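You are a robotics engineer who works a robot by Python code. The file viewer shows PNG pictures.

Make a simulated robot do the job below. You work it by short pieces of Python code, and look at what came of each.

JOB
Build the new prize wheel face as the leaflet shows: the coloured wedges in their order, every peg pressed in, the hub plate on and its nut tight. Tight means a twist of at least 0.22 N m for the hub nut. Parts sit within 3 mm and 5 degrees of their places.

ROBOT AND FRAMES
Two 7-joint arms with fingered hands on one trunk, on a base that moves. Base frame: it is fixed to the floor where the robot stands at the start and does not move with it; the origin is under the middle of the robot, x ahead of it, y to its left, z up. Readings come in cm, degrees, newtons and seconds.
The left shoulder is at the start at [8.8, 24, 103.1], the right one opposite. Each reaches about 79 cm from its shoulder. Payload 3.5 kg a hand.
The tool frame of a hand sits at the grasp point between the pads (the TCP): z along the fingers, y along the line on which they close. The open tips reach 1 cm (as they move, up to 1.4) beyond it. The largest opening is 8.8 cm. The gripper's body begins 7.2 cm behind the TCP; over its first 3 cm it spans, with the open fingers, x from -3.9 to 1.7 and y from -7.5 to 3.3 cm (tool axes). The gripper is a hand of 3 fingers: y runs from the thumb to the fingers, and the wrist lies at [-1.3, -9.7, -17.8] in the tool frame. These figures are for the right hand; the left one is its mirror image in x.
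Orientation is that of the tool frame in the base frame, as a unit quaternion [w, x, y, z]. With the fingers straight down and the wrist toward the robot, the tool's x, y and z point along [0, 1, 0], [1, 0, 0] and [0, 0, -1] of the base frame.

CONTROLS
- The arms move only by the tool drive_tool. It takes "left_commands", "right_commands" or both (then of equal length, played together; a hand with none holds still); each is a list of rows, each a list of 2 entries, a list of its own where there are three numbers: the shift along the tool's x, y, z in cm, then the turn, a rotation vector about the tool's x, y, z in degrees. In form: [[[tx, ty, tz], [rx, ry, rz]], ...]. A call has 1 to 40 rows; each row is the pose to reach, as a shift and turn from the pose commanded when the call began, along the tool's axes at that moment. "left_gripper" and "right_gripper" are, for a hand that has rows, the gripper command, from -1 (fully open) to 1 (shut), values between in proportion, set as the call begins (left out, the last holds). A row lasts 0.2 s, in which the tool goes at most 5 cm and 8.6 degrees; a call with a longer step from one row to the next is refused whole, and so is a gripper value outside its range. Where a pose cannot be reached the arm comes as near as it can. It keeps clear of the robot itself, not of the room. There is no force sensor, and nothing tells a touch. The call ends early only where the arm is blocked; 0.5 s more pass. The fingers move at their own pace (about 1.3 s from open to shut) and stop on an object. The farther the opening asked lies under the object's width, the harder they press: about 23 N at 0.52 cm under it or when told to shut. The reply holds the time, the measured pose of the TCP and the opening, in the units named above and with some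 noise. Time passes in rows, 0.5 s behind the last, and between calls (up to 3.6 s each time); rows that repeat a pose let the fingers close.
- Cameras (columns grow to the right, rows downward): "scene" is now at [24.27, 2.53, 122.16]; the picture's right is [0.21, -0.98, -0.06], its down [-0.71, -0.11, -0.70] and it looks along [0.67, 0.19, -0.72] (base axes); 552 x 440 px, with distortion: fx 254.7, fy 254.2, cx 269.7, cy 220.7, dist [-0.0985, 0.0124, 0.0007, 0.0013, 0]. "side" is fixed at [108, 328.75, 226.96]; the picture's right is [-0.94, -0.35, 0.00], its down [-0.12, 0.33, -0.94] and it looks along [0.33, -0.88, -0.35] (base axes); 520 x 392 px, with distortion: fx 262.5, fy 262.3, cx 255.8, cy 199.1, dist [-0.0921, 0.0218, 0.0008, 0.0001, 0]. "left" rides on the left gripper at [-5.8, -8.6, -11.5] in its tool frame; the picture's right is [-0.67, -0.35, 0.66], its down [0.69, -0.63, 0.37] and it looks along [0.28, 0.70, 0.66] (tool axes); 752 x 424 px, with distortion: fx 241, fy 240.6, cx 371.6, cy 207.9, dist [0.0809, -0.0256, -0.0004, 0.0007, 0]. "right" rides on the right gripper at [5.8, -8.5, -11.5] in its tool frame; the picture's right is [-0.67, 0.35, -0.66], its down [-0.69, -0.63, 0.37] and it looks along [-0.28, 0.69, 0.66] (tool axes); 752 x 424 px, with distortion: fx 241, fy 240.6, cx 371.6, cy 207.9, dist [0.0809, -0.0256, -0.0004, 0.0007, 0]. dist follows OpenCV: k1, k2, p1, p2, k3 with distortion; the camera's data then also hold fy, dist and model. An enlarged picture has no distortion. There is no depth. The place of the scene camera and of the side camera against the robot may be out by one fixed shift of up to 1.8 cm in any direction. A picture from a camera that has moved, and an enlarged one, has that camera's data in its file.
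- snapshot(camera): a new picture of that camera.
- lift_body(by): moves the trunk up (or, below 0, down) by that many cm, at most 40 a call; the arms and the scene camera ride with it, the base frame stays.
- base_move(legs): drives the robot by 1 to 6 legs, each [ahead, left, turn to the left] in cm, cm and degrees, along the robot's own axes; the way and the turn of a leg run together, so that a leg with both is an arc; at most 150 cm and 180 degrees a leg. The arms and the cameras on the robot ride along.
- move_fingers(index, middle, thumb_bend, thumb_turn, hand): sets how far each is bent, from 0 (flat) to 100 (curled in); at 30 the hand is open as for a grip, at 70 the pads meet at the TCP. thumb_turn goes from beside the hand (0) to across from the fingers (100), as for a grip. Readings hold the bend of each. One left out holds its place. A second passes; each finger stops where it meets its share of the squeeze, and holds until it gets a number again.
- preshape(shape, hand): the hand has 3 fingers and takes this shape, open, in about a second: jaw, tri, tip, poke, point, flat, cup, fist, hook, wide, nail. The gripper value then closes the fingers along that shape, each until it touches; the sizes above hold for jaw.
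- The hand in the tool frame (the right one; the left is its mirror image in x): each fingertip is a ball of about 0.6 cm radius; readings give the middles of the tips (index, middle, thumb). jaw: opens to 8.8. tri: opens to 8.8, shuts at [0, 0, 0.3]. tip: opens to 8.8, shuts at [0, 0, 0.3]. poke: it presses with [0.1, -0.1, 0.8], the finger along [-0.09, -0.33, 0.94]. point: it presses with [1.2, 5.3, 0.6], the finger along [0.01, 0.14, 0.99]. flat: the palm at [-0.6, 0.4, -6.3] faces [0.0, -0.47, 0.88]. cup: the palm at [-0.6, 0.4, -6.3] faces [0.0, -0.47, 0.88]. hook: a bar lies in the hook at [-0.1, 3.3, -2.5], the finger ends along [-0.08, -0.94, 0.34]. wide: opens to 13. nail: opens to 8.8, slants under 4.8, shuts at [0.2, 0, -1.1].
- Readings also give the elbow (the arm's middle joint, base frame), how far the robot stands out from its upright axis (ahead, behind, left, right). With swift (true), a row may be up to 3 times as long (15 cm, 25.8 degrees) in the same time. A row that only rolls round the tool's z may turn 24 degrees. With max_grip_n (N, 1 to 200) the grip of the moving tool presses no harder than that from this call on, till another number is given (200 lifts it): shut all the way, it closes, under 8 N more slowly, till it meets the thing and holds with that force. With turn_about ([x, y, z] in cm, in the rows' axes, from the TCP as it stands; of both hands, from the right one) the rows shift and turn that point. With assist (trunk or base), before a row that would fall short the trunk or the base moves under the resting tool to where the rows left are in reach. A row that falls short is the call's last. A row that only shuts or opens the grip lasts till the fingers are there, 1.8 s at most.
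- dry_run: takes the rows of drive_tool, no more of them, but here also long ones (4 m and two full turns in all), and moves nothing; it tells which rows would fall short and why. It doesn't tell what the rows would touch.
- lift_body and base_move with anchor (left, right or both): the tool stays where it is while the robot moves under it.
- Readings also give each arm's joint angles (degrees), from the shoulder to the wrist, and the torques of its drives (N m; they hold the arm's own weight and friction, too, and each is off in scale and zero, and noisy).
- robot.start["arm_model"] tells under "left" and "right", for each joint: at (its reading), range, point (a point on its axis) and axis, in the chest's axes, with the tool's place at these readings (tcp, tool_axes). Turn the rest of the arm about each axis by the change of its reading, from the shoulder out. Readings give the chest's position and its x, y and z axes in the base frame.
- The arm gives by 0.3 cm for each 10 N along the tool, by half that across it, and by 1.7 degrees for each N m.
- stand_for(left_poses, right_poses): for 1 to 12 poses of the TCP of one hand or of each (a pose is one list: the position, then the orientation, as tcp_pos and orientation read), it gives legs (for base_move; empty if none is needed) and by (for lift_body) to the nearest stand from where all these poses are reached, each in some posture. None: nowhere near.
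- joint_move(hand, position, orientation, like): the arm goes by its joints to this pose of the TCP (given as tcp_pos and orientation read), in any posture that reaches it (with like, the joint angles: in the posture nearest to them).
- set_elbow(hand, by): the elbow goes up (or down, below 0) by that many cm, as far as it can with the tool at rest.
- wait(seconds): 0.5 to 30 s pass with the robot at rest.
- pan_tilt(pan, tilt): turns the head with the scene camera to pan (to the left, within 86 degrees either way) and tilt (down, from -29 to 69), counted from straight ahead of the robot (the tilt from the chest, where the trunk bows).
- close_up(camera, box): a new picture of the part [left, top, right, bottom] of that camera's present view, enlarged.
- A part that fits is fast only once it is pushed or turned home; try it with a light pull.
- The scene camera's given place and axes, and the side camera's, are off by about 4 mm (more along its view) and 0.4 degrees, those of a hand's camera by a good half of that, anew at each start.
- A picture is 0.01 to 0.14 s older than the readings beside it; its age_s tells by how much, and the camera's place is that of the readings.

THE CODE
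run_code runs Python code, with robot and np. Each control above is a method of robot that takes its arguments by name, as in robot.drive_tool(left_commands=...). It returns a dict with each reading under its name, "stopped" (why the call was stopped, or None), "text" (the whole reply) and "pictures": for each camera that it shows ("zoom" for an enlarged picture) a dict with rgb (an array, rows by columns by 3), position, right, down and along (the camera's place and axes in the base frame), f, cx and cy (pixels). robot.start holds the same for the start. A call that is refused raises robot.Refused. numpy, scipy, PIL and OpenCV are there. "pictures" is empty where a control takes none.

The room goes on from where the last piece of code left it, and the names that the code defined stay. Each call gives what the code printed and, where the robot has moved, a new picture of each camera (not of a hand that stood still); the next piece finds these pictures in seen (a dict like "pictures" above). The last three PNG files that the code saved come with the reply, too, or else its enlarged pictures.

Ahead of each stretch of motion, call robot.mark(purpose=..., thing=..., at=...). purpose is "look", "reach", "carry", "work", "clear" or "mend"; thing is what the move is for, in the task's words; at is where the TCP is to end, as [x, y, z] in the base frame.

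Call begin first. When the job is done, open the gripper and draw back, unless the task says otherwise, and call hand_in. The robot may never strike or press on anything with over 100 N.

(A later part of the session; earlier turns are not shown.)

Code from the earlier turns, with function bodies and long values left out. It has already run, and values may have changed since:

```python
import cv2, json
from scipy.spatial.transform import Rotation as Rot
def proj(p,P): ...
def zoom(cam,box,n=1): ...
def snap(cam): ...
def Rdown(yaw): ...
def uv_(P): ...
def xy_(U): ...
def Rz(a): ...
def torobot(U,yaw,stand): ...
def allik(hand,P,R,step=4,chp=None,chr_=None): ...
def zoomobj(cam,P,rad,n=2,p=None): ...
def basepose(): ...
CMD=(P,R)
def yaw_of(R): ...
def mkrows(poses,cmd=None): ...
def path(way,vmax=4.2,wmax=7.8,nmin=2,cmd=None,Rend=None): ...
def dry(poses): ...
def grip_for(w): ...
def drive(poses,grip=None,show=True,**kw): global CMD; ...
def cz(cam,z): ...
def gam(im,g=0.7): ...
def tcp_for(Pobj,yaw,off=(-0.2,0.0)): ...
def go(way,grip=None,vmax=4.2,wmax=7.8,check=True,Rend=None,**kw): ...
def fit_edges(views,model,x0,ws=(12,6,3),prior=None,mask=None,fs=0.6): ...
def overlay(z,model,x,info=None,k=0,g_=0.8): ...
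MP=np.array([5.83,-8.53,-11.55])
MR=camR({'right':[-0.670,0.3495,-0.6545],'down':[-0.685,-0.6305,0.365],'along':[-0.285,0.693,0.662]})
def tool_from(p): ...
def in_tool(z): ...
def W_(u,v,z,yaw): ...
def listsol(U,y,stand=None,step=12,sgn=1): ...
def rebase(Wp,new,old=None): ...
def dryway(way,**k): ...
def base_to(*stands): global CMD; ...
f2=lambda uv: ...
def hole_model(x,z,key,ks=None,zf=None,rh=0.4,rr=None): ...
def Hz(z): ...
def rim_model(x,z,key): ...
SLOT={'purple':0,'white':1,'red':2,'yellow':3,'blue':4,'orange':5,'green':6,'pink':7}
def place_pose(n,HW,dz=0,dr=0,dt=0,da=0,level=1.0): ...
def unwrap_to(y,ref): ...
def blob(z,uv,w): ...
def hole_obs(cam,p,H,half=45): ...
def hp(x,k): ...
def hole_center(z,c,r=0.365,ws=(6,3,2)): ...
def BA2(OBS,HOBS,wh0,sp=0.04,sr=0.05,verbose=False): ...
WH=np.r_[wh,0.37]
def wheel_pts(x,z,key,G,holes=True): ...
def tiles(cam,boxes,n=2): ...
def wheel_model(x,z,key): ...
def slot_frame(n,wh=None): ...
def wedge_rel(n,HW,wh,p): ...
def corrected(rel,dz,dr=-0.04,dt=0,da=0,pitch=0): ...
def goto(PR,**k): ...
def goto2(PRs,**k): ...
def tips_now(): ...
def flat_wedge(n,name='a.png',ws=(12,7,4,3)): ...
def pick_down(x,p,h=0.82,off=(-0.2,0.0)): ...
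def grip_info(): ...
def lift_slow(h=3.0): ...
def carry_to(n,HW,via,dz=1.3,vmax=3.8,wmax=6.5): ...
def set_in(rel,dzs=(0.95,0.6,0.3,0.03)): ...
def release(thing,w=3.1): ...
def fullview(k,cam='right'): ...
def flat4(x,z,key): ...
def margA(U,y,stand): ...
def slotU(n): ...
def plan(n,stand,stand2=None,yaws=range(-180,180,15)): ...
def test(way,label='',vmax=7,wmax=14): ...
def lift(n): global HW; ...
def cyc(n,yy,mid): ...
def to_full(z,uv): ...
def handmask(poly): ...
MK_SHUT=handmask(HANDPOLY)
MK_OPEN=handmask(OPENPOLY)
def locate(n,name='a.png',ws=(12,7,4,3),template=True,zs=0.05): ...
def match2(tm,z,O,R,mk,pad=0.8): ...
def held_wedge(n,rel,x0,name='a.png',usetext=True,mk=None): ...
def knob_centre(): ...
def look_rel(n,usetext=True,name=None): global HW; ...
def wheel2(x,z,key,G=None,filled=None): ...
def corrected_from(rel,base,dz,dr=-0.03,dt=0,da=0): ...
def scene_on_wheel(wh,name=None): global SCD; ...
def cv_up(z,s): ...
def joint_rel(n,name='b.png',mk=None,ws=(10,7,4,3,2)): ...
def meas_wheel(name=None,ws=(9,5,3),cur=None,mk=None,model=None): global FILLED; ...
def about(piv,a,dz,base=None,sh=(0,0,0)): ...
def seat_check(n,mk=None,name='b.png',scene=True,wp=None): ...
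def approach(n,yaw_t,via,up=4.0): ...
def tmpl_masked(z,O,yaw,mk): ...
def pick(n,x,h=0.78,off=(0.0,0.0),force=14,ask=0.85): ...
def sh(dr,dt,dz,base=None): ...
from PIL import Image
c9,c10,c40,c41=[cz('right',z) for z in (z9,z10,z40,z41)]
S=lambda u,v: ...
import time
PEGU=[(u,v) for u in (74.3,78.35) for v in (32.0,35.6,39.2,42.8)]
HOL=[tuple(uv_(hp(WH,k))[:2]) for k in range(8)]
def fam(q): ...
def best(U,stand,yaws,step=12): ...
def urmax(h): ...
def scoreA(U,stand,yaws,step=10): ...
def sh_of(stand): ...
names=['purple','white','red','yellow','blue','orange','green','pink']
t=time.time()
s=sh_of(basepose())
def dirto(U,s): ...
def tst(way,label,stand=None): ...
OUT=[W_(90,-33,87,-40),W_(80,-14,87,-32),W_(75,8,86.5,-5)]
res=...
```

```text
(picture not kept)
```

```python
def cyl_sil(z,O,ax,r,s):
    """silhouette points of a cylinder through O along ax at the stations s"""
    ax=np.array(ax,float); ax=ax/np.linalg.norm(ax); c=np.array(z['position'])-O; c=c-ax*(c@ax); d=np.linalg.norm(c); e1=c/d; e2=np.cross(ax,e1)
    ca=r/d; sa=np.sqrt(1-ca*ca); s=np.asarray(s,float)[:,None]
    P=np.vstack([O+ax*s+r*(ca*e1+sg*sa*e2) for sg in (1,-1)]); return P,np.tile(ax,(len(P),1))
def cap_sil(z,Top,ax,r,rr,n=9,span=70):
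    """outline of an end with its edge rounded by rr; Top is the middle of the end face, ax points out of it"""
    ax=np.array(ax,float); ax=ax/np.linalg.norm(ax); c=np.array(z['position'])-Top; v=c/np.linalg.norm(c); c=c-ax*(c@ax); e1=c/np.linalg.norm(c); e2=np.cross(ax,e1)
    a=np.radians(np.linspace(-span,span,n)); sg=-1 if v@ax>0 else 1
    N=sg*np.cos(a)[:,None]*e1+np.sin(a)[:,None]*e2; Tn=-sg*np.sin(a)[:,None]*e1+np.cos(a)[:,None]*e2
    ph=np.arctan2(-(N@v)*np.sign(v@ax),abs(v@ax)); nn=np.cos(ph)[:,None]*N+np.sin(ph)[:,None]*ax
    return Top-ax*rr+(r-rr)*N+rr*nn,Tn
def rack_pegs(x,G): 
    R=Rz(x[2]); c=np.array([x[0],x[1],x[3]]); return [c+R@[(i-0.5)*G['b'],(j-1.5)*G['a'],0] for i in (0,1) for j in range(4)]
def rack_model(x,z,key,G=None,have=None):
    G=G or RG; have=HAVE if have is None else have; R=Rz(x[2]); c=np.array([x[0],x[1],x[3]]); cam=R.T@(np.array(z['position'])-c); P=[];Tn=[]
    hw,hl=G['W']/2,G['L']/2
    if key is None: key=(cam[0]<-hw,cam[0]>hw,cam[1]<-hl,cam[1]>hl)
    sv=np.linspace(-hl+.4,hl-.4,24); su=np.linspace(-hw+.4,hw-.4,12)
    for vis,sg in ((key[0],-1),(key[1],1)):
        P.append(c+np.c_[0*sv+sg*hw,sv,0*sv-(G['H'] if vis else 0)]@R.T); Tn.append(np.tile(R[:,1],(24,1)))
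    for vis,sg in ((key[2],-1),(key[3],1)):
        for dz in ((0,-G['H']) if vis else (0,)):
            P.append(c+np.c_[su,0*su+sg*hl,0*su+dz]@R.T); Tn.append(np.tile(R[:,0],(12,1)))
    for i,O in enumerate(rack_pegs(x,G)):
        if i not in have: continue
        a,b=cyl_sil(z,O,[0,0,1],G['r'],np.linspace(0.4,G['h']-0.45,7)); P.append(a); Tn.append(b)
        a,b=cap_sil(z,O+[0,0,G['h']],[0,0,1],G['r'],G['rr'],7); P.append(a); Tn.append(b)
    return np.vstack(P),np.vstack(Tn),key
HAVE=list(range(8)); RG=dict(a=3.6,b=4.0,W=8.0,L=15.6,H=2.0,r=0.55,h=2.5,rr=0.25)
x0=[*xy_([76.35,37.4]),18.5,78.35]; XS=[]
Vs=[c9,c10,c40,c41]
for z in Vs:
    x,info=fit_edges([z],rack_model,x0,ws=(12,7,4,3),prior=lambda y:(y-np.array(x0))/[1,1,2,0.3]); print(x,info['n'],info['inl'],round(info['rms'],2)); XS.append(x)
ks=['a','b','W','L','H','r','h','rr']
def mm(y,z,key):
    i=[k for k,v in enumerate(Vs) if v is z][0]; return rack_model(y[8+4*i:12+4*i],z,key,dict(zip(ks,y[:8])))
y0=np.r_[[RG[k] for k in ks],np.ravel(XS)]
y,info=fit_edges(Vs,mm,y0,ws=(5,3,2),prior=lambda y:np.r_[(y[11::4]-y[4]-76.35)/0.03,(y[:8]-y0[:8])/0.3]); print(dict(zip(ks,y[:8].round(3))),y[8:].reshape(4,4),info['n'],info['inl'],round(info['rms'],2))
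Image.fromarray(np.vstack([np.hstack([overlay(Vs[0],mm,y),overlay(Vs[1],mm,y)]),np.hstack([overlay(Vs[2],mm,y),overlay(Vs[3],mm,y)])])).save('a.png')
```

```text
[61.12 60.45 16.87 77.67] 159 92 0.66
[60.57 58.92 16.83 78.51] 213 141 0.71
[61.12 59.07 18.13 78.49] 172 80 0.72
[61.05 59.13 17.88 78.53] 185 86 0.7
{'a': np.float64(3.602), 'b': np.float64(4.025), 'W': np.float64(7.919), 'L': np.float64(15.58), 'H': np.float64(2.047), 'r': np.float64(0.645), 'h': np.float64(2.58), 'rr': np.float64(0.281)} [[61.1  60.86 16.95 77.45]
 [60.95 59.16 17.12 78.25]
 [61.19 59.04 16.99 78.41]
 [61.16 59.09 16.94 78.39]] 755 678 0.42
at 189 s; pictures: a.png
```

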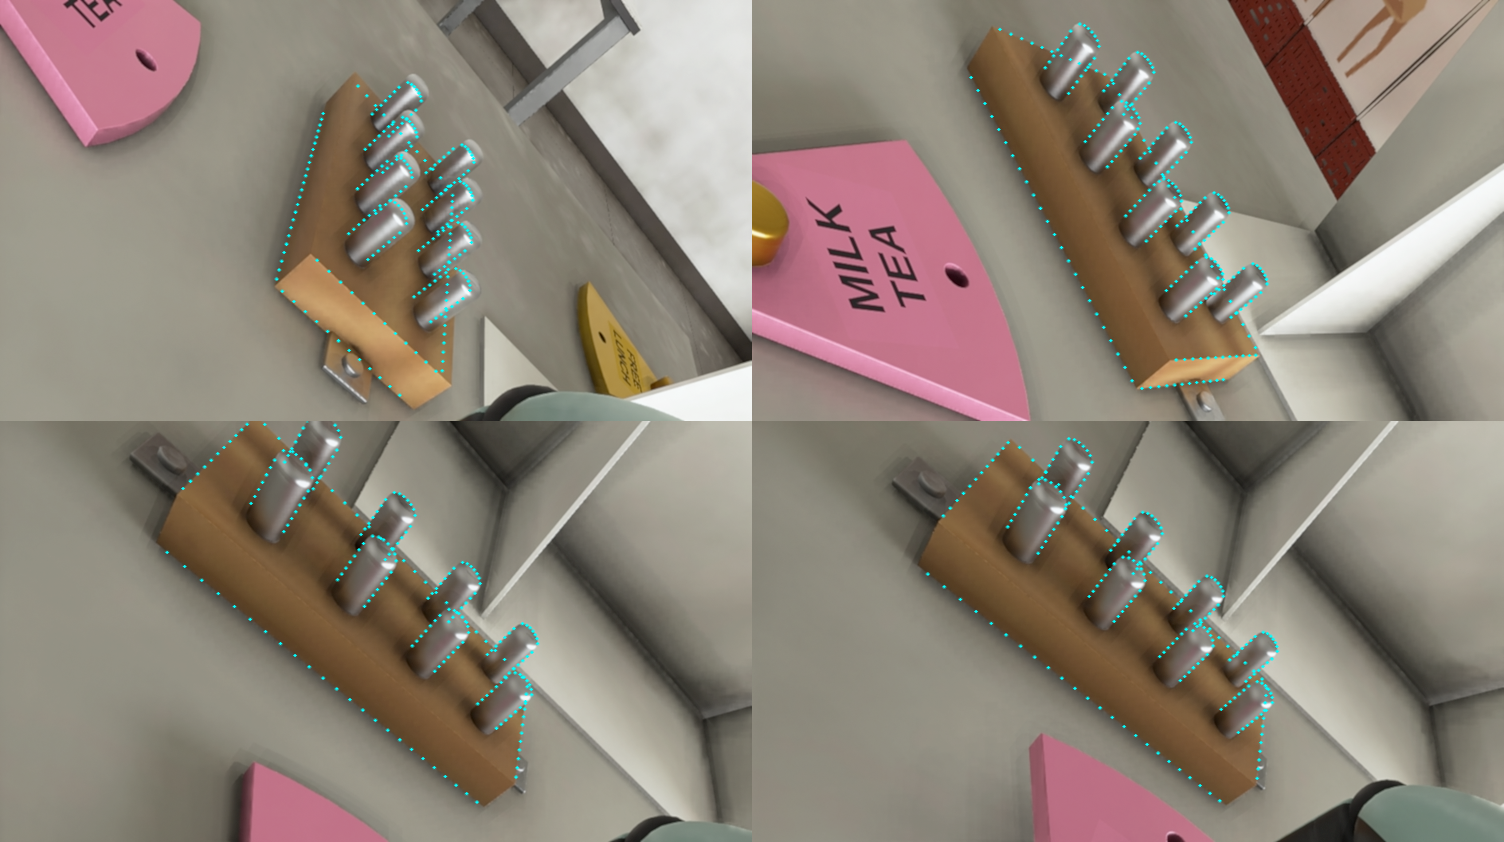

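```python
y[8:12]=[61.15,59.15,17.0,78.35]
y0=y.copy()
y,info=fit_edges(Vs,mm,y0,ws=(9,5,3,2),prior=lambda y:np.r_[(y[11::4]-y[4]-76.35)/0.03,(y[:8]-y0[:8])/0.3]); print(dict(zip(ks,y[:8].round(3).tolist())),y[8:].reshape(4,4),info['n'],info['inl'],round(info['rms'],2))
RG=dict(zip(ks,y[:8])); RACK=y[16:].reshape(2,4).mean(0); print(RACK,[uv_(p).round(2).tolist() for p in rack_pegs(RACK,RG)])
Image.fromarray(overlay(Vs[0],mm,y)).save('a.png')
ps=snap('side'); c=proj(ps,np.array([*xy_([96,19]),90])); print(c)
z=zoom('side',(c[0]-22,c[1]-17,c[0]+22,c[1]+17),6); Image.fromarray(cv2.resize(z['rgb'],None,fx=2,fy=2,interpolation=cv2.INTER_CUBIC)).save('b.png')
```

```text
{'a': 3.609, 'b': 4.019, 'W': 7.995, 'L': 15.615, 'H': 2.012, 'r': 0.647, 'h': 2.602, 'rr': 0.292} [[61.14 59.16 16.98 78.36]
 [60.98 59.19 17.08 78.22]
 [61.24 59.04 17.01 78.37]
 [61.2  59.1  16.96 78.35]] 819 774 0.37
[61.22 59.07 16.99 78.36] [[74.37, 31.88, 78.36], [74.44, 35.49, 78.36], [74.5, 39.1, 78.36], [74.57, 42.71, 78.36], [78.39, 31.81, 78.36], [78.46, 35.42, 78.36], [78.52, 39.03, 78.36], [78.58, 42.64, 78.36]]
[363.58 233.73]
at 189 s; pictures: a.png, b.png
```

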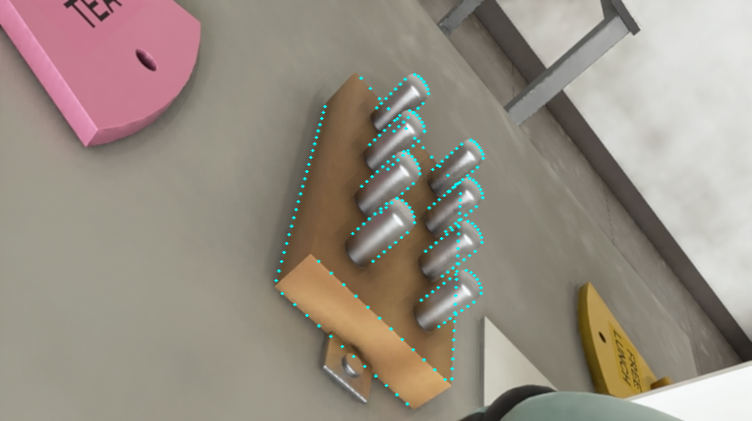

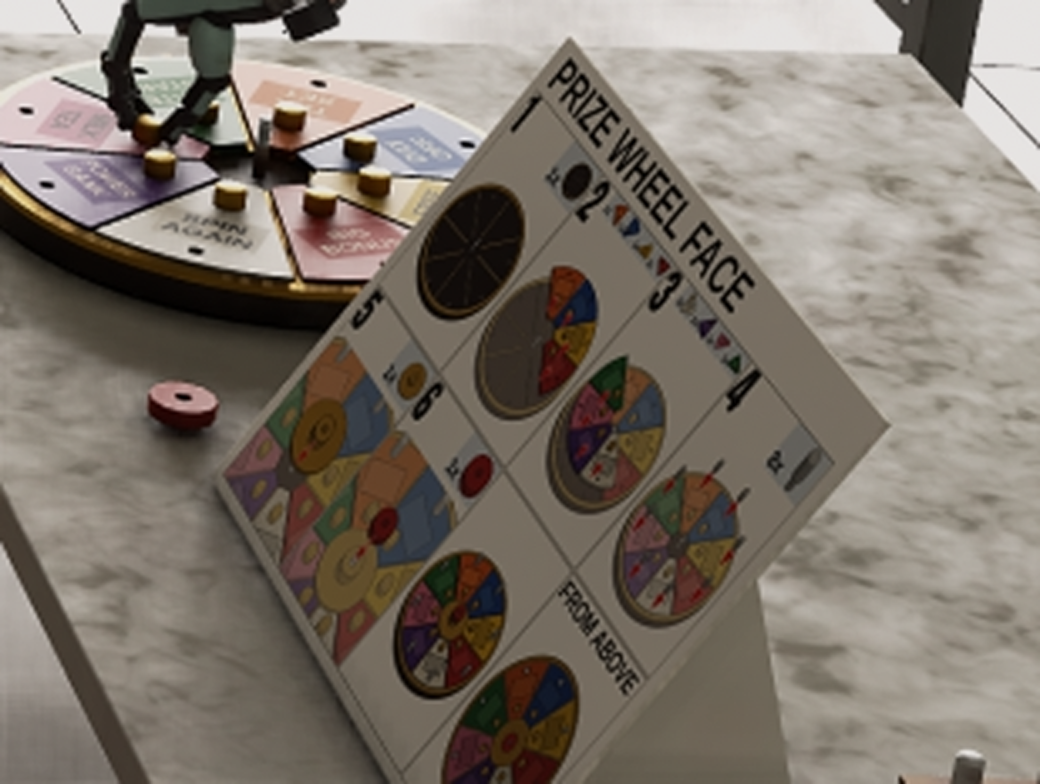

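```python
r=release('pink wedge',2.7)
rel=seat_check('pink',mk=MK_OPEN)
```

```text
TEXT: ["right joints allow a turn about the tool's z of: [70.0, -20.0]"]
z 79.88 cmd 79.86 w 2.91 [[0.58, 2.01, 0.3], [-0.96, 1.82, 0.3], [0.05, -2.26, 0.2]] [57.0, 58.0, 55.0, 100.0]
wheel [97.817, -6.436, 32.208, 78.373] 97 87 0.27 [87, 87, 87, 87, 87, 86, 86, 86, 83, 71, 52]
scene on wheel [ 0.09  0.53 -0.32  0.05  0.04  0.  ] 159 153 0.24
seat pink dr,dt,dz [0.059, 0.011, 0.047] roll,pitch,yaw [0.04, -0.17, -0.13] 137 132 0.39 cc 0.99
at 190 s; pictures: scene, right, side, a.png, b.png
```

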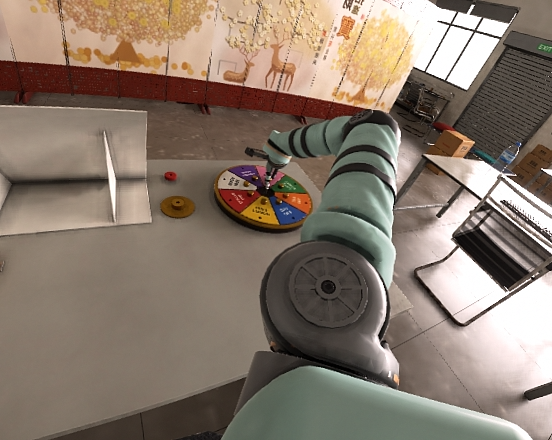

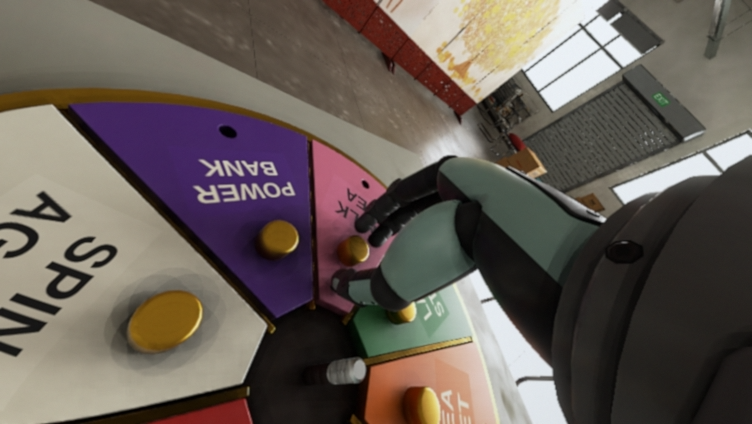

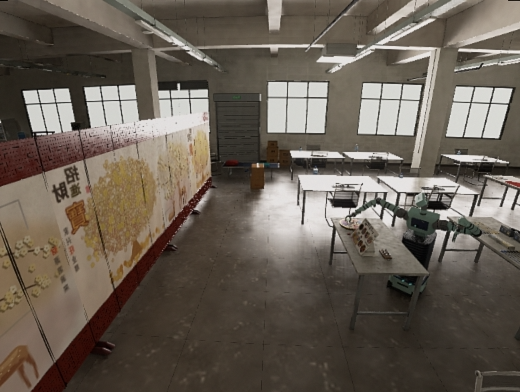

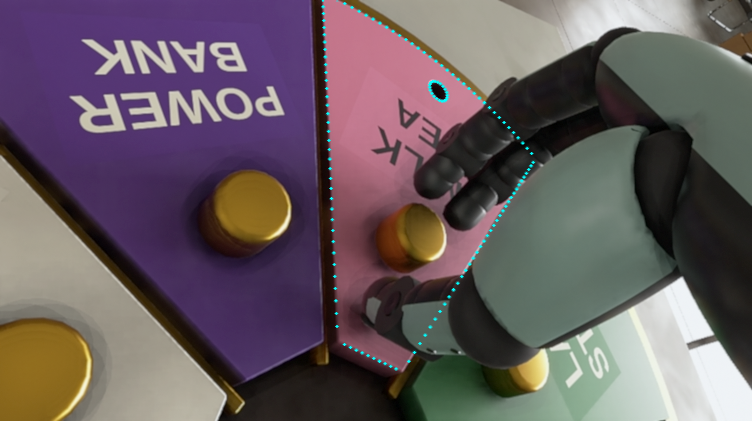

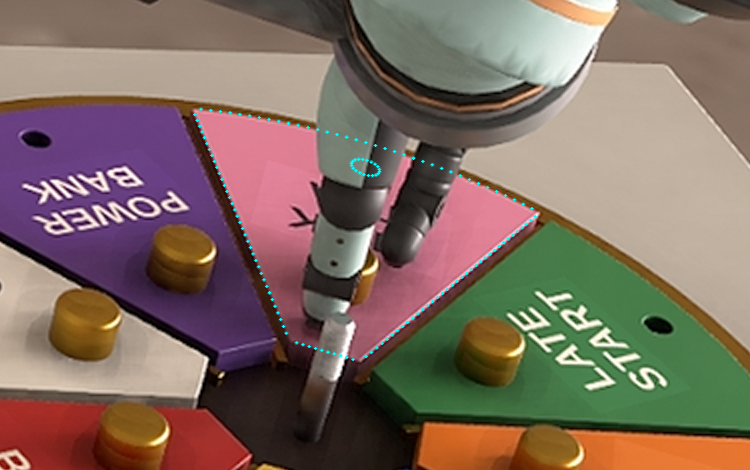

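```python
PEGP=rack_pegs(RACK,RG); PTOP=RACK[3]+RG['h']
def peg_tcp(i,yaw_t,z,off=-0.15):
    g=tcp_for(PEGP[i],yaw_t+18,(off,0)); return (g[0],g[1],z,yaw_t+18)
U=uv_(CMD[0]); y=yaw_of(CMD[1])-18; print(U,y)
tg=peg_tcp(0,42,82.6)
way=[W_(U[0],U[1],82.6,y),W_(U[0]-2.5,U[1]+3,85,y+1),W_(81,-15,86,-32),W_(75,8,85.5,-3),(tg[0]+0.5,tg[1]-2.5,84.2,tg[3]-3),tg]
ps=path(way); print(len(ps),dry(ps)); print([uv_(p).round(1).tolist() for p,R in ps])
robot.mark(purpose='reach',thing='peg',at=[float(tg[0]),float(tg[1]),80.2])
r=go(way)
```

```text
[ 96.44 -39.51  79.86] -42.03369708619647
21 every row is in reach
[[96.4, -39.5, 82.1], [94.7, -37.4, 84.7], [92.2, -34.1, 85.3], [89.8, -30.8, 85.5], [87.6, -27.3, 85.7], [85.4, -23.8, 85.9], [83.4, -20.2, 86.0], [81.6, -16.5, 86.0], [80.1, -12.7, 86.0], [78.7, -8.8, 85.9], [77.6, -4.8, 85.9], [76.6, -0.8, 85.8], [75.8, 3.3, 85.7], [75.1, 7.3, 85.5], [74.6, 11.4, 85.4], [74.2, 15.2, 85.3], [74.0, 18.7, 85.1], [73.8, 22.3, 84.9], [73.8, 26.1, 84.6], [74.0, 30.2, 83.9], [74.3, 32.0, 82.6]]
TEXT: ["right joints allow a turn about the tool's z of: [100.0, -30.0]"]
meas-cmd [-0.1  -0.   -0.04] [-0.33  0.09 -0.27]
t 195.6 tcp [60.65 53.38 82.56] uv [74.18 32.03] yaw(base) 59.7 w 2.66 base [16.59 -4.53 45.  ] elbow [ 71.  -4. 105.] chest z 104.04 
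 q [96.3, 54.6, -79.7, 90.3, -144.4, 76.2, -131.1] tq [16.62, 3.06, 7.69, -0.21, -0.18, -0.43, 0.12] 
 tips [[0.58, 2.01, 0.3], [-0.96, 1.82, 0.3], [0.02, -2.11, 0.32]] [58.0, 58.0, 58.0, 100.0]
at 196 s; pictures: scene, right, side
```

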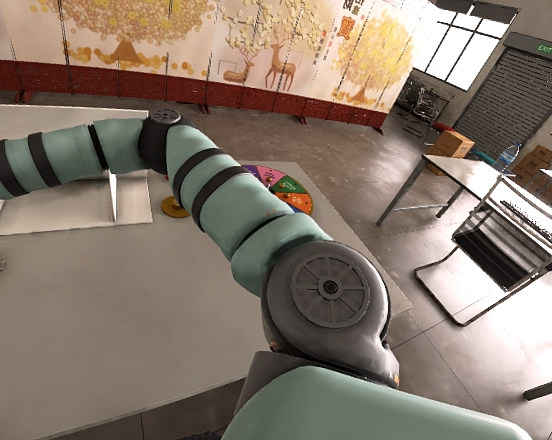

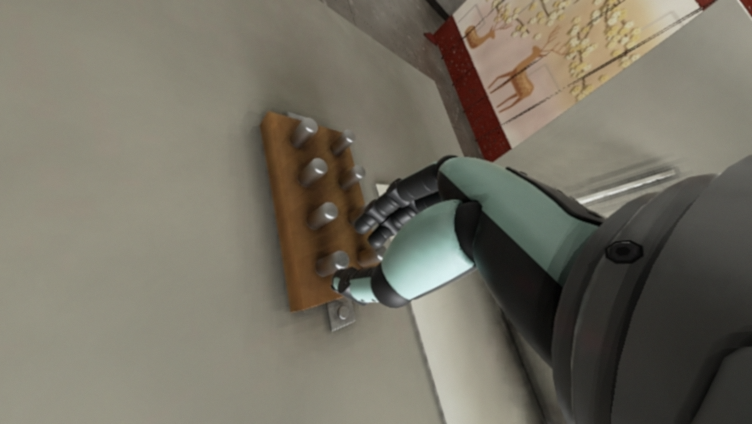

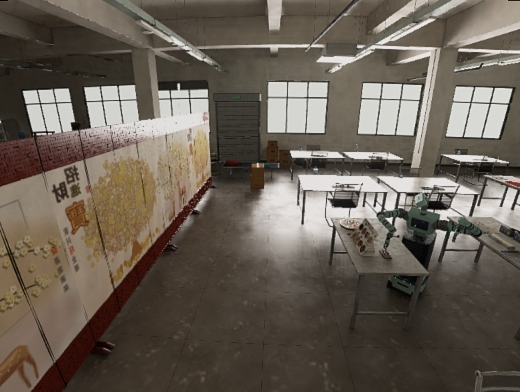

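```python
def see_rack(i,name='a.png',mk=None,ws=(10,6,4,2.5)):
    mk=mk or MK_OPEN; p=snap('right'); z=cz('right',zoomobj('right',np.array([*RACK[:2],79.5]),8,3,cz('right',p)))
    x,info=fit_edges([z],rack_model,RACK,ws=ws,mask=mk,prior=lambda y:(y-RACK)/[0.5,0.5,0.3,0.15])
    Pt,Rt=tool_from(p); top=rack_pegs(x,RG)[i]+[0,0,RG['h']]; k=Rt.T@(top-Pt)
    print('rack',x,info['n'],info['inl'],round(info['rms'],2),'peg top in tool',k,'tool tilt',Rot.from_matrix(Rt@Rdown(yaw_of(Rt)).T).as_rotvec(degrees=True))
    if name: Image.fromarray(cv2.resize(overlay(z,rack_model,x),None,fx=1.4,fy=1.4,interpolation=cv2.INTER_CUBIC)).save(name)
    return top,Pt,Rt,x
top,Pt,Rt,x=see_rack(0)
```

```text
rack [61.09 59.17 17.02 78.27] 146 139 0.31 peg top in tool [-0.06 -0.03  1.56] tool tilt [-0.07  0.08 -0.  ]
at 196 s; pictures: a.png
```

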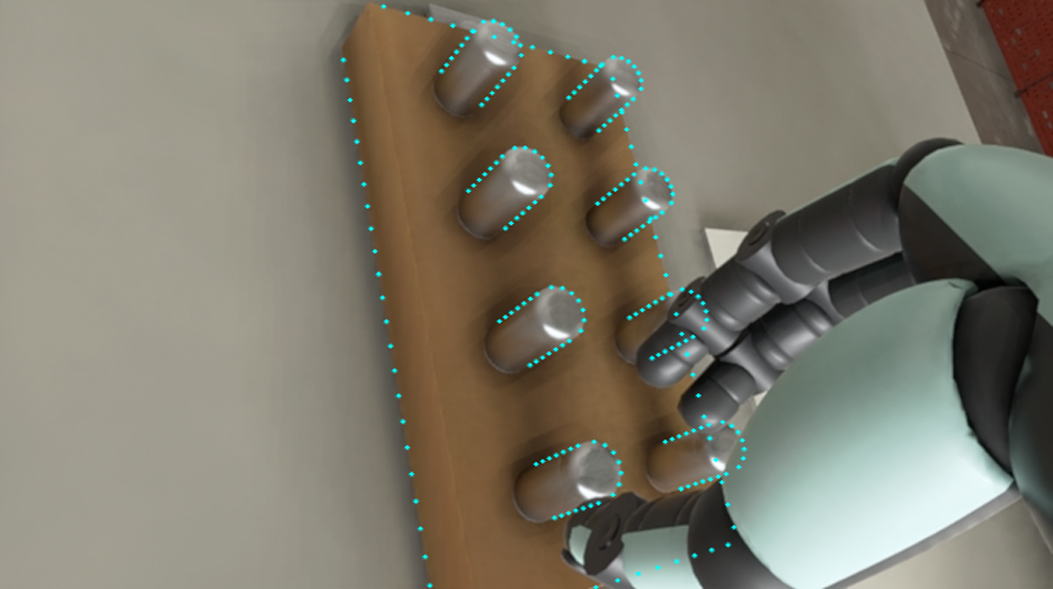

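```python
PG=np.array([-0.15,0.05,-0.7])
k=Rt.T@(top-Pt); d=k-PG; P,R=CMD
r=drive([(P+R@(d*[1,1,0.5]),R),(P+R@d,R)],show=False); grip_info()
top,Pt,Rt,x=see_rack(0)
```

```text
TEXT: ["right joints allow a turn about the tool's z of: [100.0, -30.0]"]
z 80.32 cmd 80.34 w 2.66 [[0.58, 2.01, 0.3], [-0.96, 1.82, 0.3], [0.02, -2.11, 0.32]] [58.0, 58.0, 58.0, 100.0]
rack [61.06 59.06 17.14 78.34] 138 130 0.37 peg top in tool [-0.1   0.04 -0.67] tool tilt [ 0.    0.16 -0.  ]
at 197 s; pictures: scene, right, side, a.png
```

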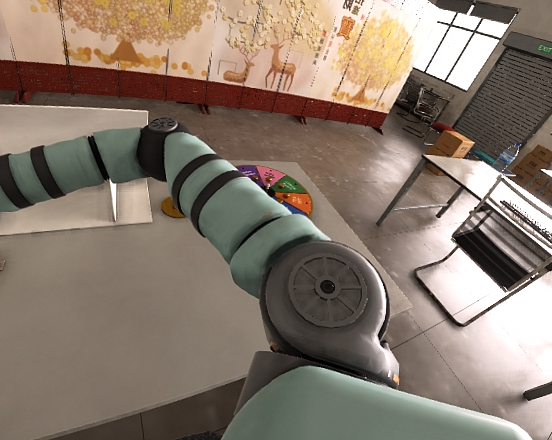

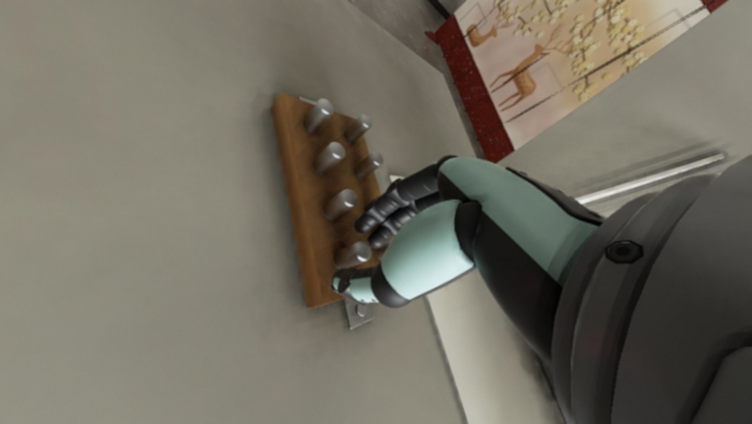

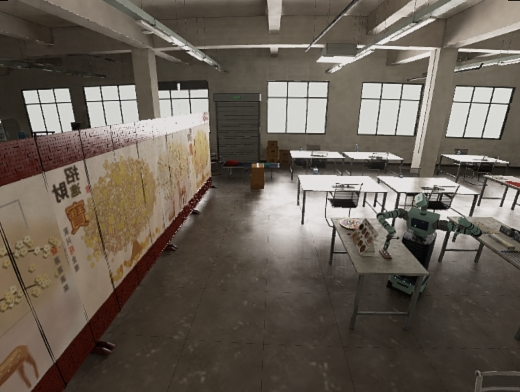

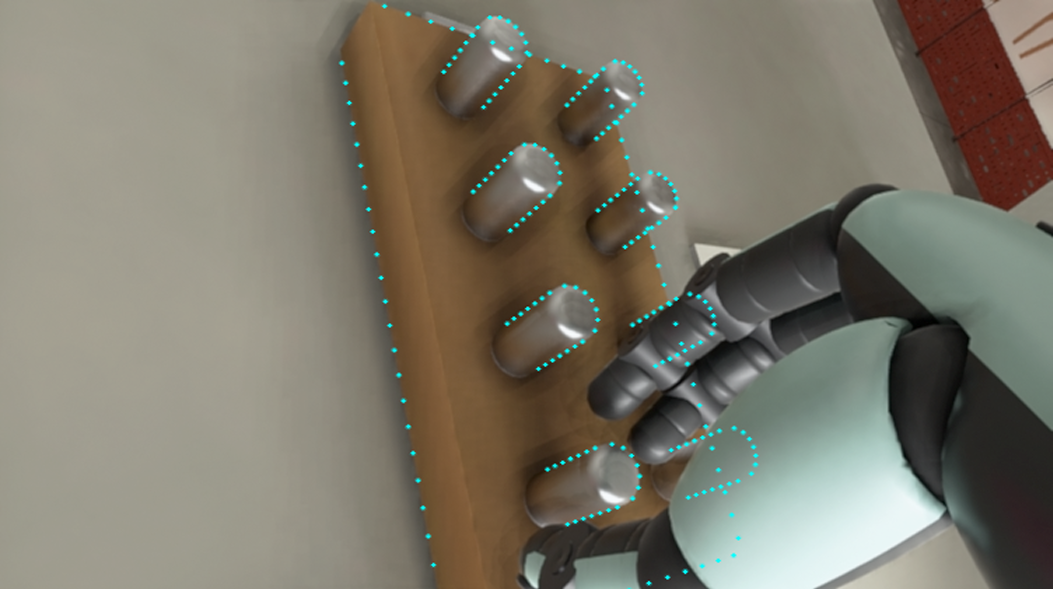

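```python
r=drive([CMD],grip=grip_for(0.4),max_grip_n=18,show=False); grip_info(); knob_centre()
z=zoom('right',(290,205,415,276),3); Image.fromarray(gam(z['rgb'])).save('a.png')
```

```text
TEXT: ["right joints allow a turn about the tool's z of: [100.0, -30.0]"]
z 80.31 cmd 80.34 w 0.68 [[0.44, 0.8, 0.3], [-1.05, 0.81, 0.3], [-0.05, -0.94, 0.24]] [69.0, 68.0, 67.0, 100.0]
   grip centre [-0.31  0.07] r 1.05 angles [ 44. 135. -76.]
at 199 s; pictures: scene, right, side, a.png
```

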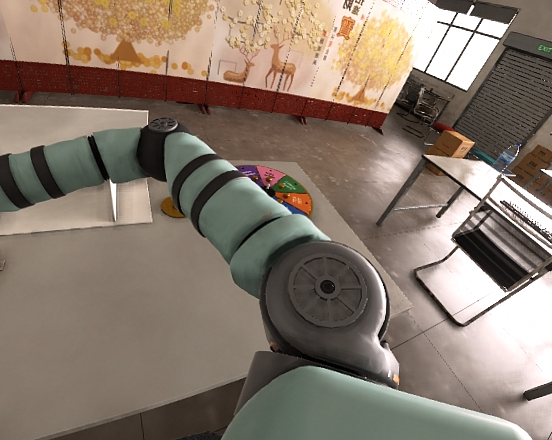

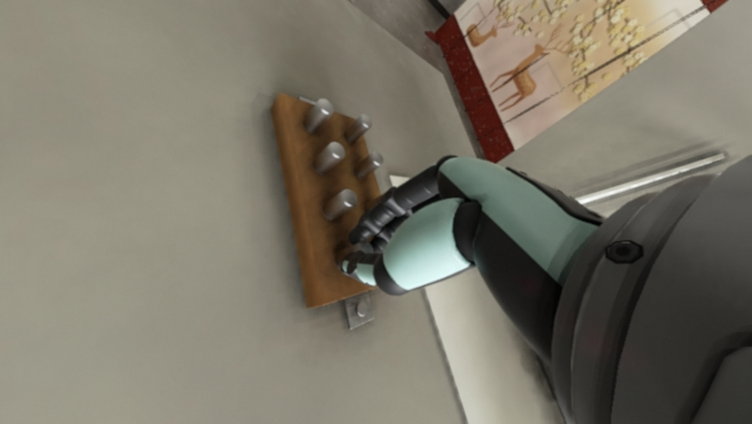

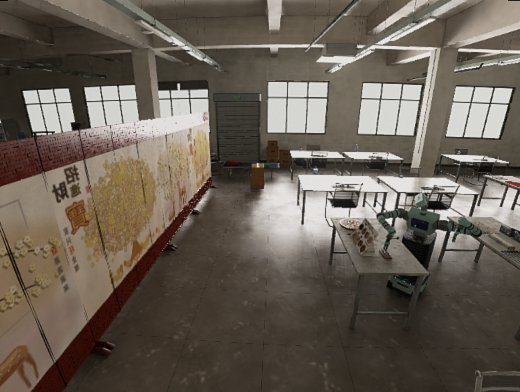

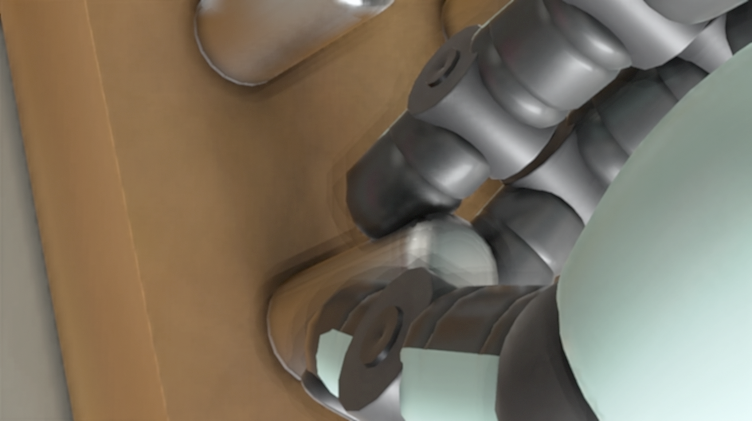

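```python
Hk=hp(WH,SLOT['white']); robot.mark(purpose='carry',thing='peg',at=[float(Hk[0]),float(Hk[1]),81.2])
P,R=CMD; r=drive([(P+[0,0,d],R) for d in (0.5,1.4,2.5,3.8)],show=False); grip_info(); knob_centre(); HAVE.remove(0)
z=zoom('right',(280,215,405,286),4); Image.fromarray(cv2.resize(gam(z['rgb']),None,fx=1.5,fy=1.5,interpolation=cv2.INTER_CUBIC)).save('a.png')
ps=snap('side'); c=proj(ps,CMD[0]-[0,0,2]); zs=zoom('side',(c[0]-12,c[1]-9,c[0]+12,c[1]+9),6); Image.fromarray(gam(zs['rgb'])).save('b.png')
```

```text
TEXT: ["right joints allow a turn about the tool's z of: [100.0, -30.0]"]
z 84.25 cmd 84.14 w 0.66 [[0.44, 0.8, 0.3], [-0.98, 0.93, 0.32], [-0.05, -0.94, 0.24]] [69.0, 68.0, 67.0, 100.0]
   grip centre [-0.34  0.08] r 1.06 angles [ 43. 127. -74.]
at 200 s; pictures: scene, right, side, a.png, b.png
```

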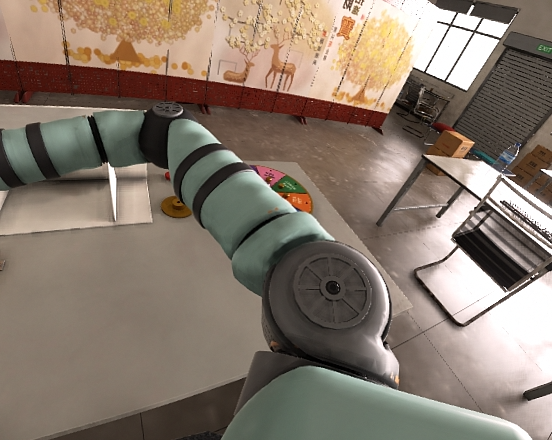

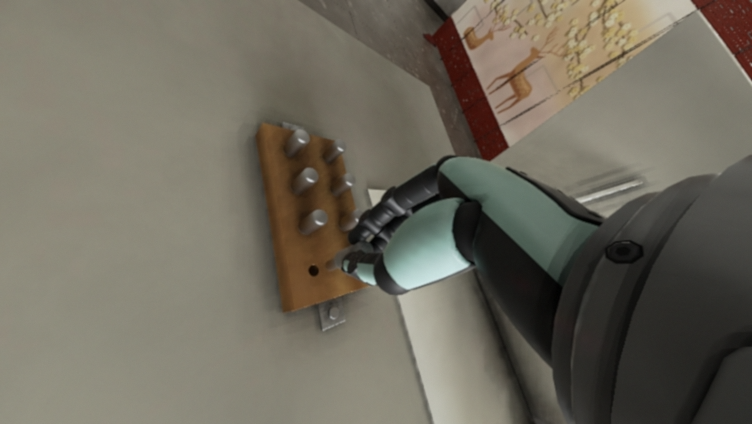

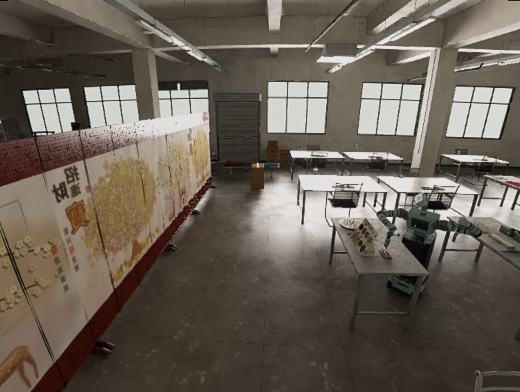

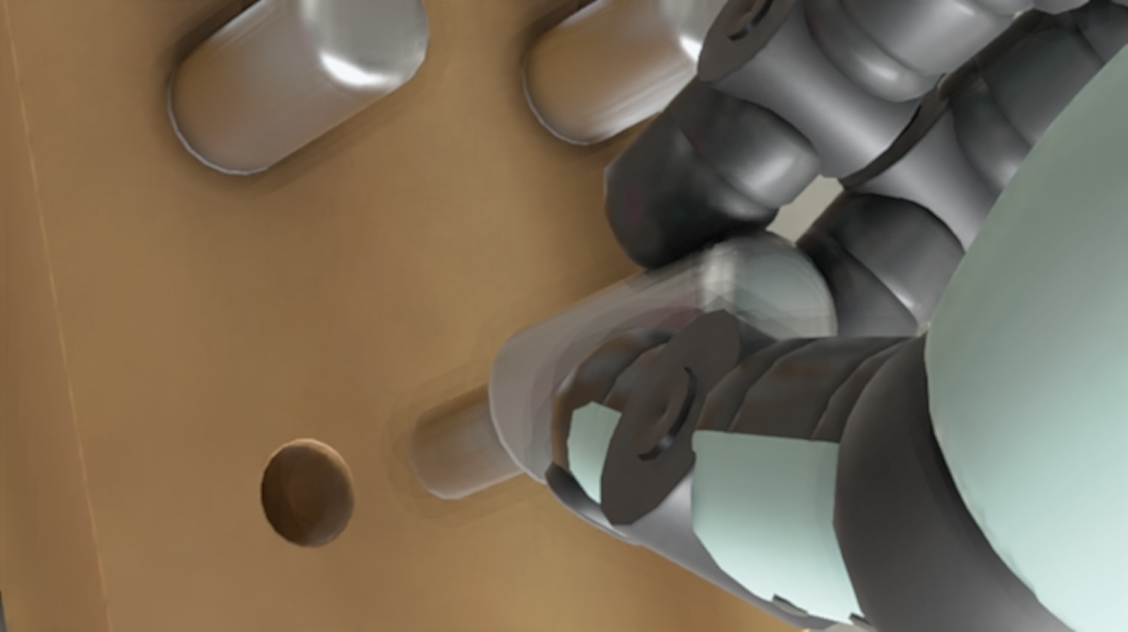

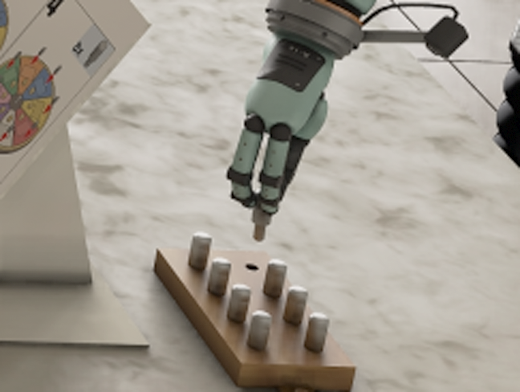

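```python
print(MP,MR)
def poly_mask(z,poly):
    M=np.zeros((424*6,752*6),np.uint8); cv2.fillPoly(M,[np.round((to_full(z,np.array(p,float))+0.5)*6).astype(np.int32) for p in poly],1)
    def f(z,uv):
        u=np.floor((to_full(z,uv)+0.5)*6).astype(int); return M[u[:,1].clip(0,424*6-1),u[:,0].clip(0,752*6-1)]==0
    return f
ZP0=z
thumb=np.array([(535,480),(548,400),(590,335),(660,315),(720,295),(770,325),(930,325),(1128,325),(1128,632),(790,632),(620,555),(560,520)])/1.5
index=np.array([(595,190),(690,70),(830,150),(790,225),(730,245),(660,280),(620,262)])/1.5
MK_PEG=poly_mask(z,[thumb,index])
PEG=dict(r=0.647,h=2.6,rr=0.29,rp=0.4,lp=1.6,rt=0.08)
def peg_pts(z,S,ax,G=None,top=True):
    """S: middle of the shoulder (underside of the head), ax: from the head to the pin's end"""
    G=G or PEG; ax=ax/np.linalg.norm(ax); P=[];Tn=[]
    def add(a): P.append(a[0]); Tn.append(a[1])
    add(cyl_sil(z,S,ax,G['r'],-np.linspace(0.15,G['h']-0.5,12)))
    add(cap_sil(z,S,ax,G['r'],0.03,13,75))
    add(cyl_sil(z,S,ax,G['rp'],np.linspace(0.65,G['lp']-0.2,10)))
    add(cap_sil(z,S+ax*G['lp'],ax,G['rp'],G['rt'],11,70))
    if top: add(cap_sil(z,S-ax*G['h'],-ax,G['r'],G['rr'],11,80))
    return np.vstack(P),np.vstack(Tn)
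def pegm(x,z,key):
    G=dict(PEG); 
    if len(x)>5: G.update(rp=x[5],lp=x[6])
    return (*peg_pts(z,x[:3],np.array([x[3],x[4],1.0]),G),None)
zt=in_tool(z)
x0=np.array([-0.2,0.07,1.93,0,0,0.4,1.6])
x,info=fit_edges([zt],pegm,x0,ws=(14,9,5,3),mask=MK_PEG,prior=lambda y:(y-x0)/[0.15,0.15,0.05,0.1,0.1,0.2,0.5]); print(x.round(3).tolist(),info['n'],info['inl'],info['rms'])
Image.fromarray(cv2.resize(overlay(zt,pegm,x),None,fx=1.5,fy=1.5,interpolation=cv2.INTER_CUBIC)).save('a.png')
top,Pt,Rt,xr=see_rack(0,name=None,mk=MK_SHUT)
zc=cz('right',z); print('rack hole',hole_center(zc,rack_pegs(xr,RG)[0],0.45,ws=(8,4,2)))
```

```text
[  5.83  -8.53 -11.55] [[-0.67  0.35 -0.65]
 [-0.69 -0.63  0.36]
 [-0.29  0.69  0.66]]
[-0.158, 0.057, 1.926, 0.02, -0.078, 0.377, 1.426] 59 53 0.37610011189812087
rack [61.13 59.16 17.14 78.21] 138 130 0.41 peg top in tool [-0.12  0.13  3.21] tool tilt [-0.2   0.14 -0.  ]
rack hole (array([204.92, 329.28]), np.float64(0.45936579866530397), 19)
at 200 s; pictures: a.png
```

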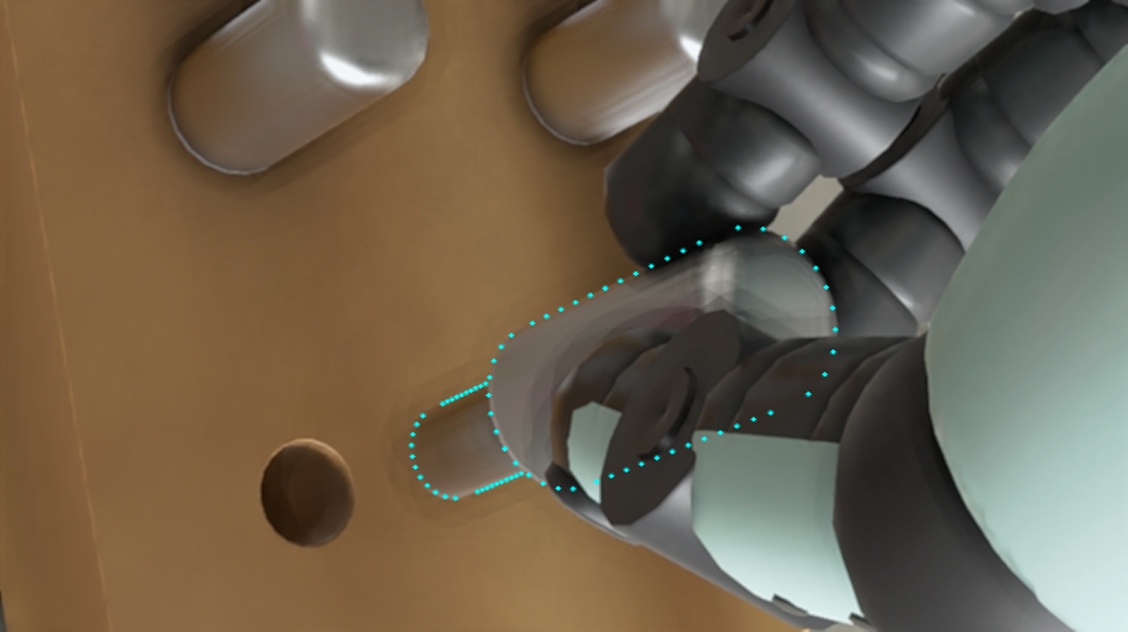

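```python
PEG.update(rp=0.377,lp=1.5); PX=np.array([-0.16,0.06,1.93,0,-0.03]); ZW=79.19
def tip_of(px): ax=np.array([px[3],px[4],1.0]); ax/=np.linalg.norm(ax); return px[:3]+ax*PEG['lp']
def leaf_clear(ps):
    out={}
    for nm,t,rad in (('tcp',[0,0,0],3.5),('cam',[5.8,-8.5,-11.5],3.5),('wrist',[-1.3,-9.7,-17.8],5),('body',[-1,0,-8],4.5)):
        Q=np.array([uv_(P+R@t) for P,R in ps]); d=np.linalg.norm(np.maximum(np.maximum([86,-2.1,0]-Q,Q-[104,39.9,103]),0),axis=1); out[nm]=round(float(d.min()-rad),1)
    return out
def over_hole(n,yaw_t,px,dz=1.2):
    H=np.array([*hp(WH,SLOT[n])[:2],ZW+dz]); R=Rdown(yaw_t+18); return (*(H-R@tip_of(px)),yaw_t+18)
def peg_way(n,yaw_t,px,dz=1.2):
    tg=over_hole(n,yaw_t,px,dz); U=uv_(CMD[0]); y0=yaw_of(CMD[1])-18; T=uv_(tg[:3])
    v3=np.array([81,-16.0]) if T[0]>86 else np.array([77.5,-14.0]); dirn=(T[:2]-v3)/np.linalg.norm(T[:2]-v3)
    w=[W_(U[0]-0.2,U[1]-5,85.8,y0-5),W_(75,8,86.3,-4),W_(*v3,86.4,max(-40,0.6*yaw_t-8))]
    w+=[W_(*(T[:2]-2.0*dirn),86.0,yaw_t+1),tg]
    return w
way=peg_way('white',-45,PX); ps=path(way); print(len(ps),dry(ps),leaf_clear(ps)); print([uv_(p).round(1).tolist() for p,R in ps])
r=go(way); grip_info()
z=zoom('right',(280,215,405,286),4); Image.fromarray(cv2.resize(gam(z['rgb']),None,fx=1.5,fy=1.5,interpolation=cv2.INTER_CUBIC)).save('a.png')
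Hk=np.array([*hp(WH,1)[:2],ZW]); zs=zoomobj('scene',Hk+[0,0,2],3,6); Image.fromarray(cv2.resize(gam(zs['rgb']),None,fx=1.7,fy=1.7,interpolation=cv2.INTER_CUBIC)).save('b.png')
```

```text
19 every row is in reach {'tcp': 6.4, 'cam': 4.0, 'wrist': 8.9, 'body': 5.8}
[[74.0, 30.0, 85.0], [73.9, 26.0, 85.9], [74.0, 22.1, 86.0], [74.1, 18.9, 86.1], [74.2, 15.9, 86.2], [74.5, 12.9, 86.3], [74.8, 9.4, 86.3], [75.3, 5.4, 86.3], [75.7, 1.3, 86.3], [76.1, -2.7, 86.4], [76.7, -6.7, 86.4], [77.7, -10.6, 86.4], [79.4, -14.3, 86.4], [82.4, -16.9, 86.4], [86.0, -18.8, 86.4], [89.6, -20.6, 86.3], [93.3, -22.2, 86.2], [96.9, -23.9, 85.6], [98.0, -24.5, 83.8]]
TEXT: ["right joints allow a turn about the tool's z of: [60.0, -50.0]"]
meas-cmd [-0.15  0.04  0.  ] [-0.16  0.04  0.18]
t 205.2 tcp [100.66   7.07  83.82] uv [ 97.92 -24.38] yaw(base) -26.8 w 0.65 base [16.59 -4.53 45.  ] elbow [ 65. -30. 111.] chest z 104.02 
 q [80.5, 107.5, -90.6, 79.2, -128.6, 75.4, -108.9] tq [7.43, 4.76, 6.45, -3.04, -0.29, -0.17, 0.1] 
 tips [[0.44, 0.8, 0.3], [-0.99, 0.82, 0.24], [-0.03, -0.83, 0.19]] [70.0, 68.0, 67.0, 100.0]
z 83.82 cmd 83.82 w 0.65 [[0.44, 0.8, 0.3], [-0.99, 0.82, 0.24], [-0.03, -0.83, 0.19]] [70.0, 68.0, 67.0, 100.0]
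at 205 s; pictures: scene, right, side, a.png, b.png
```

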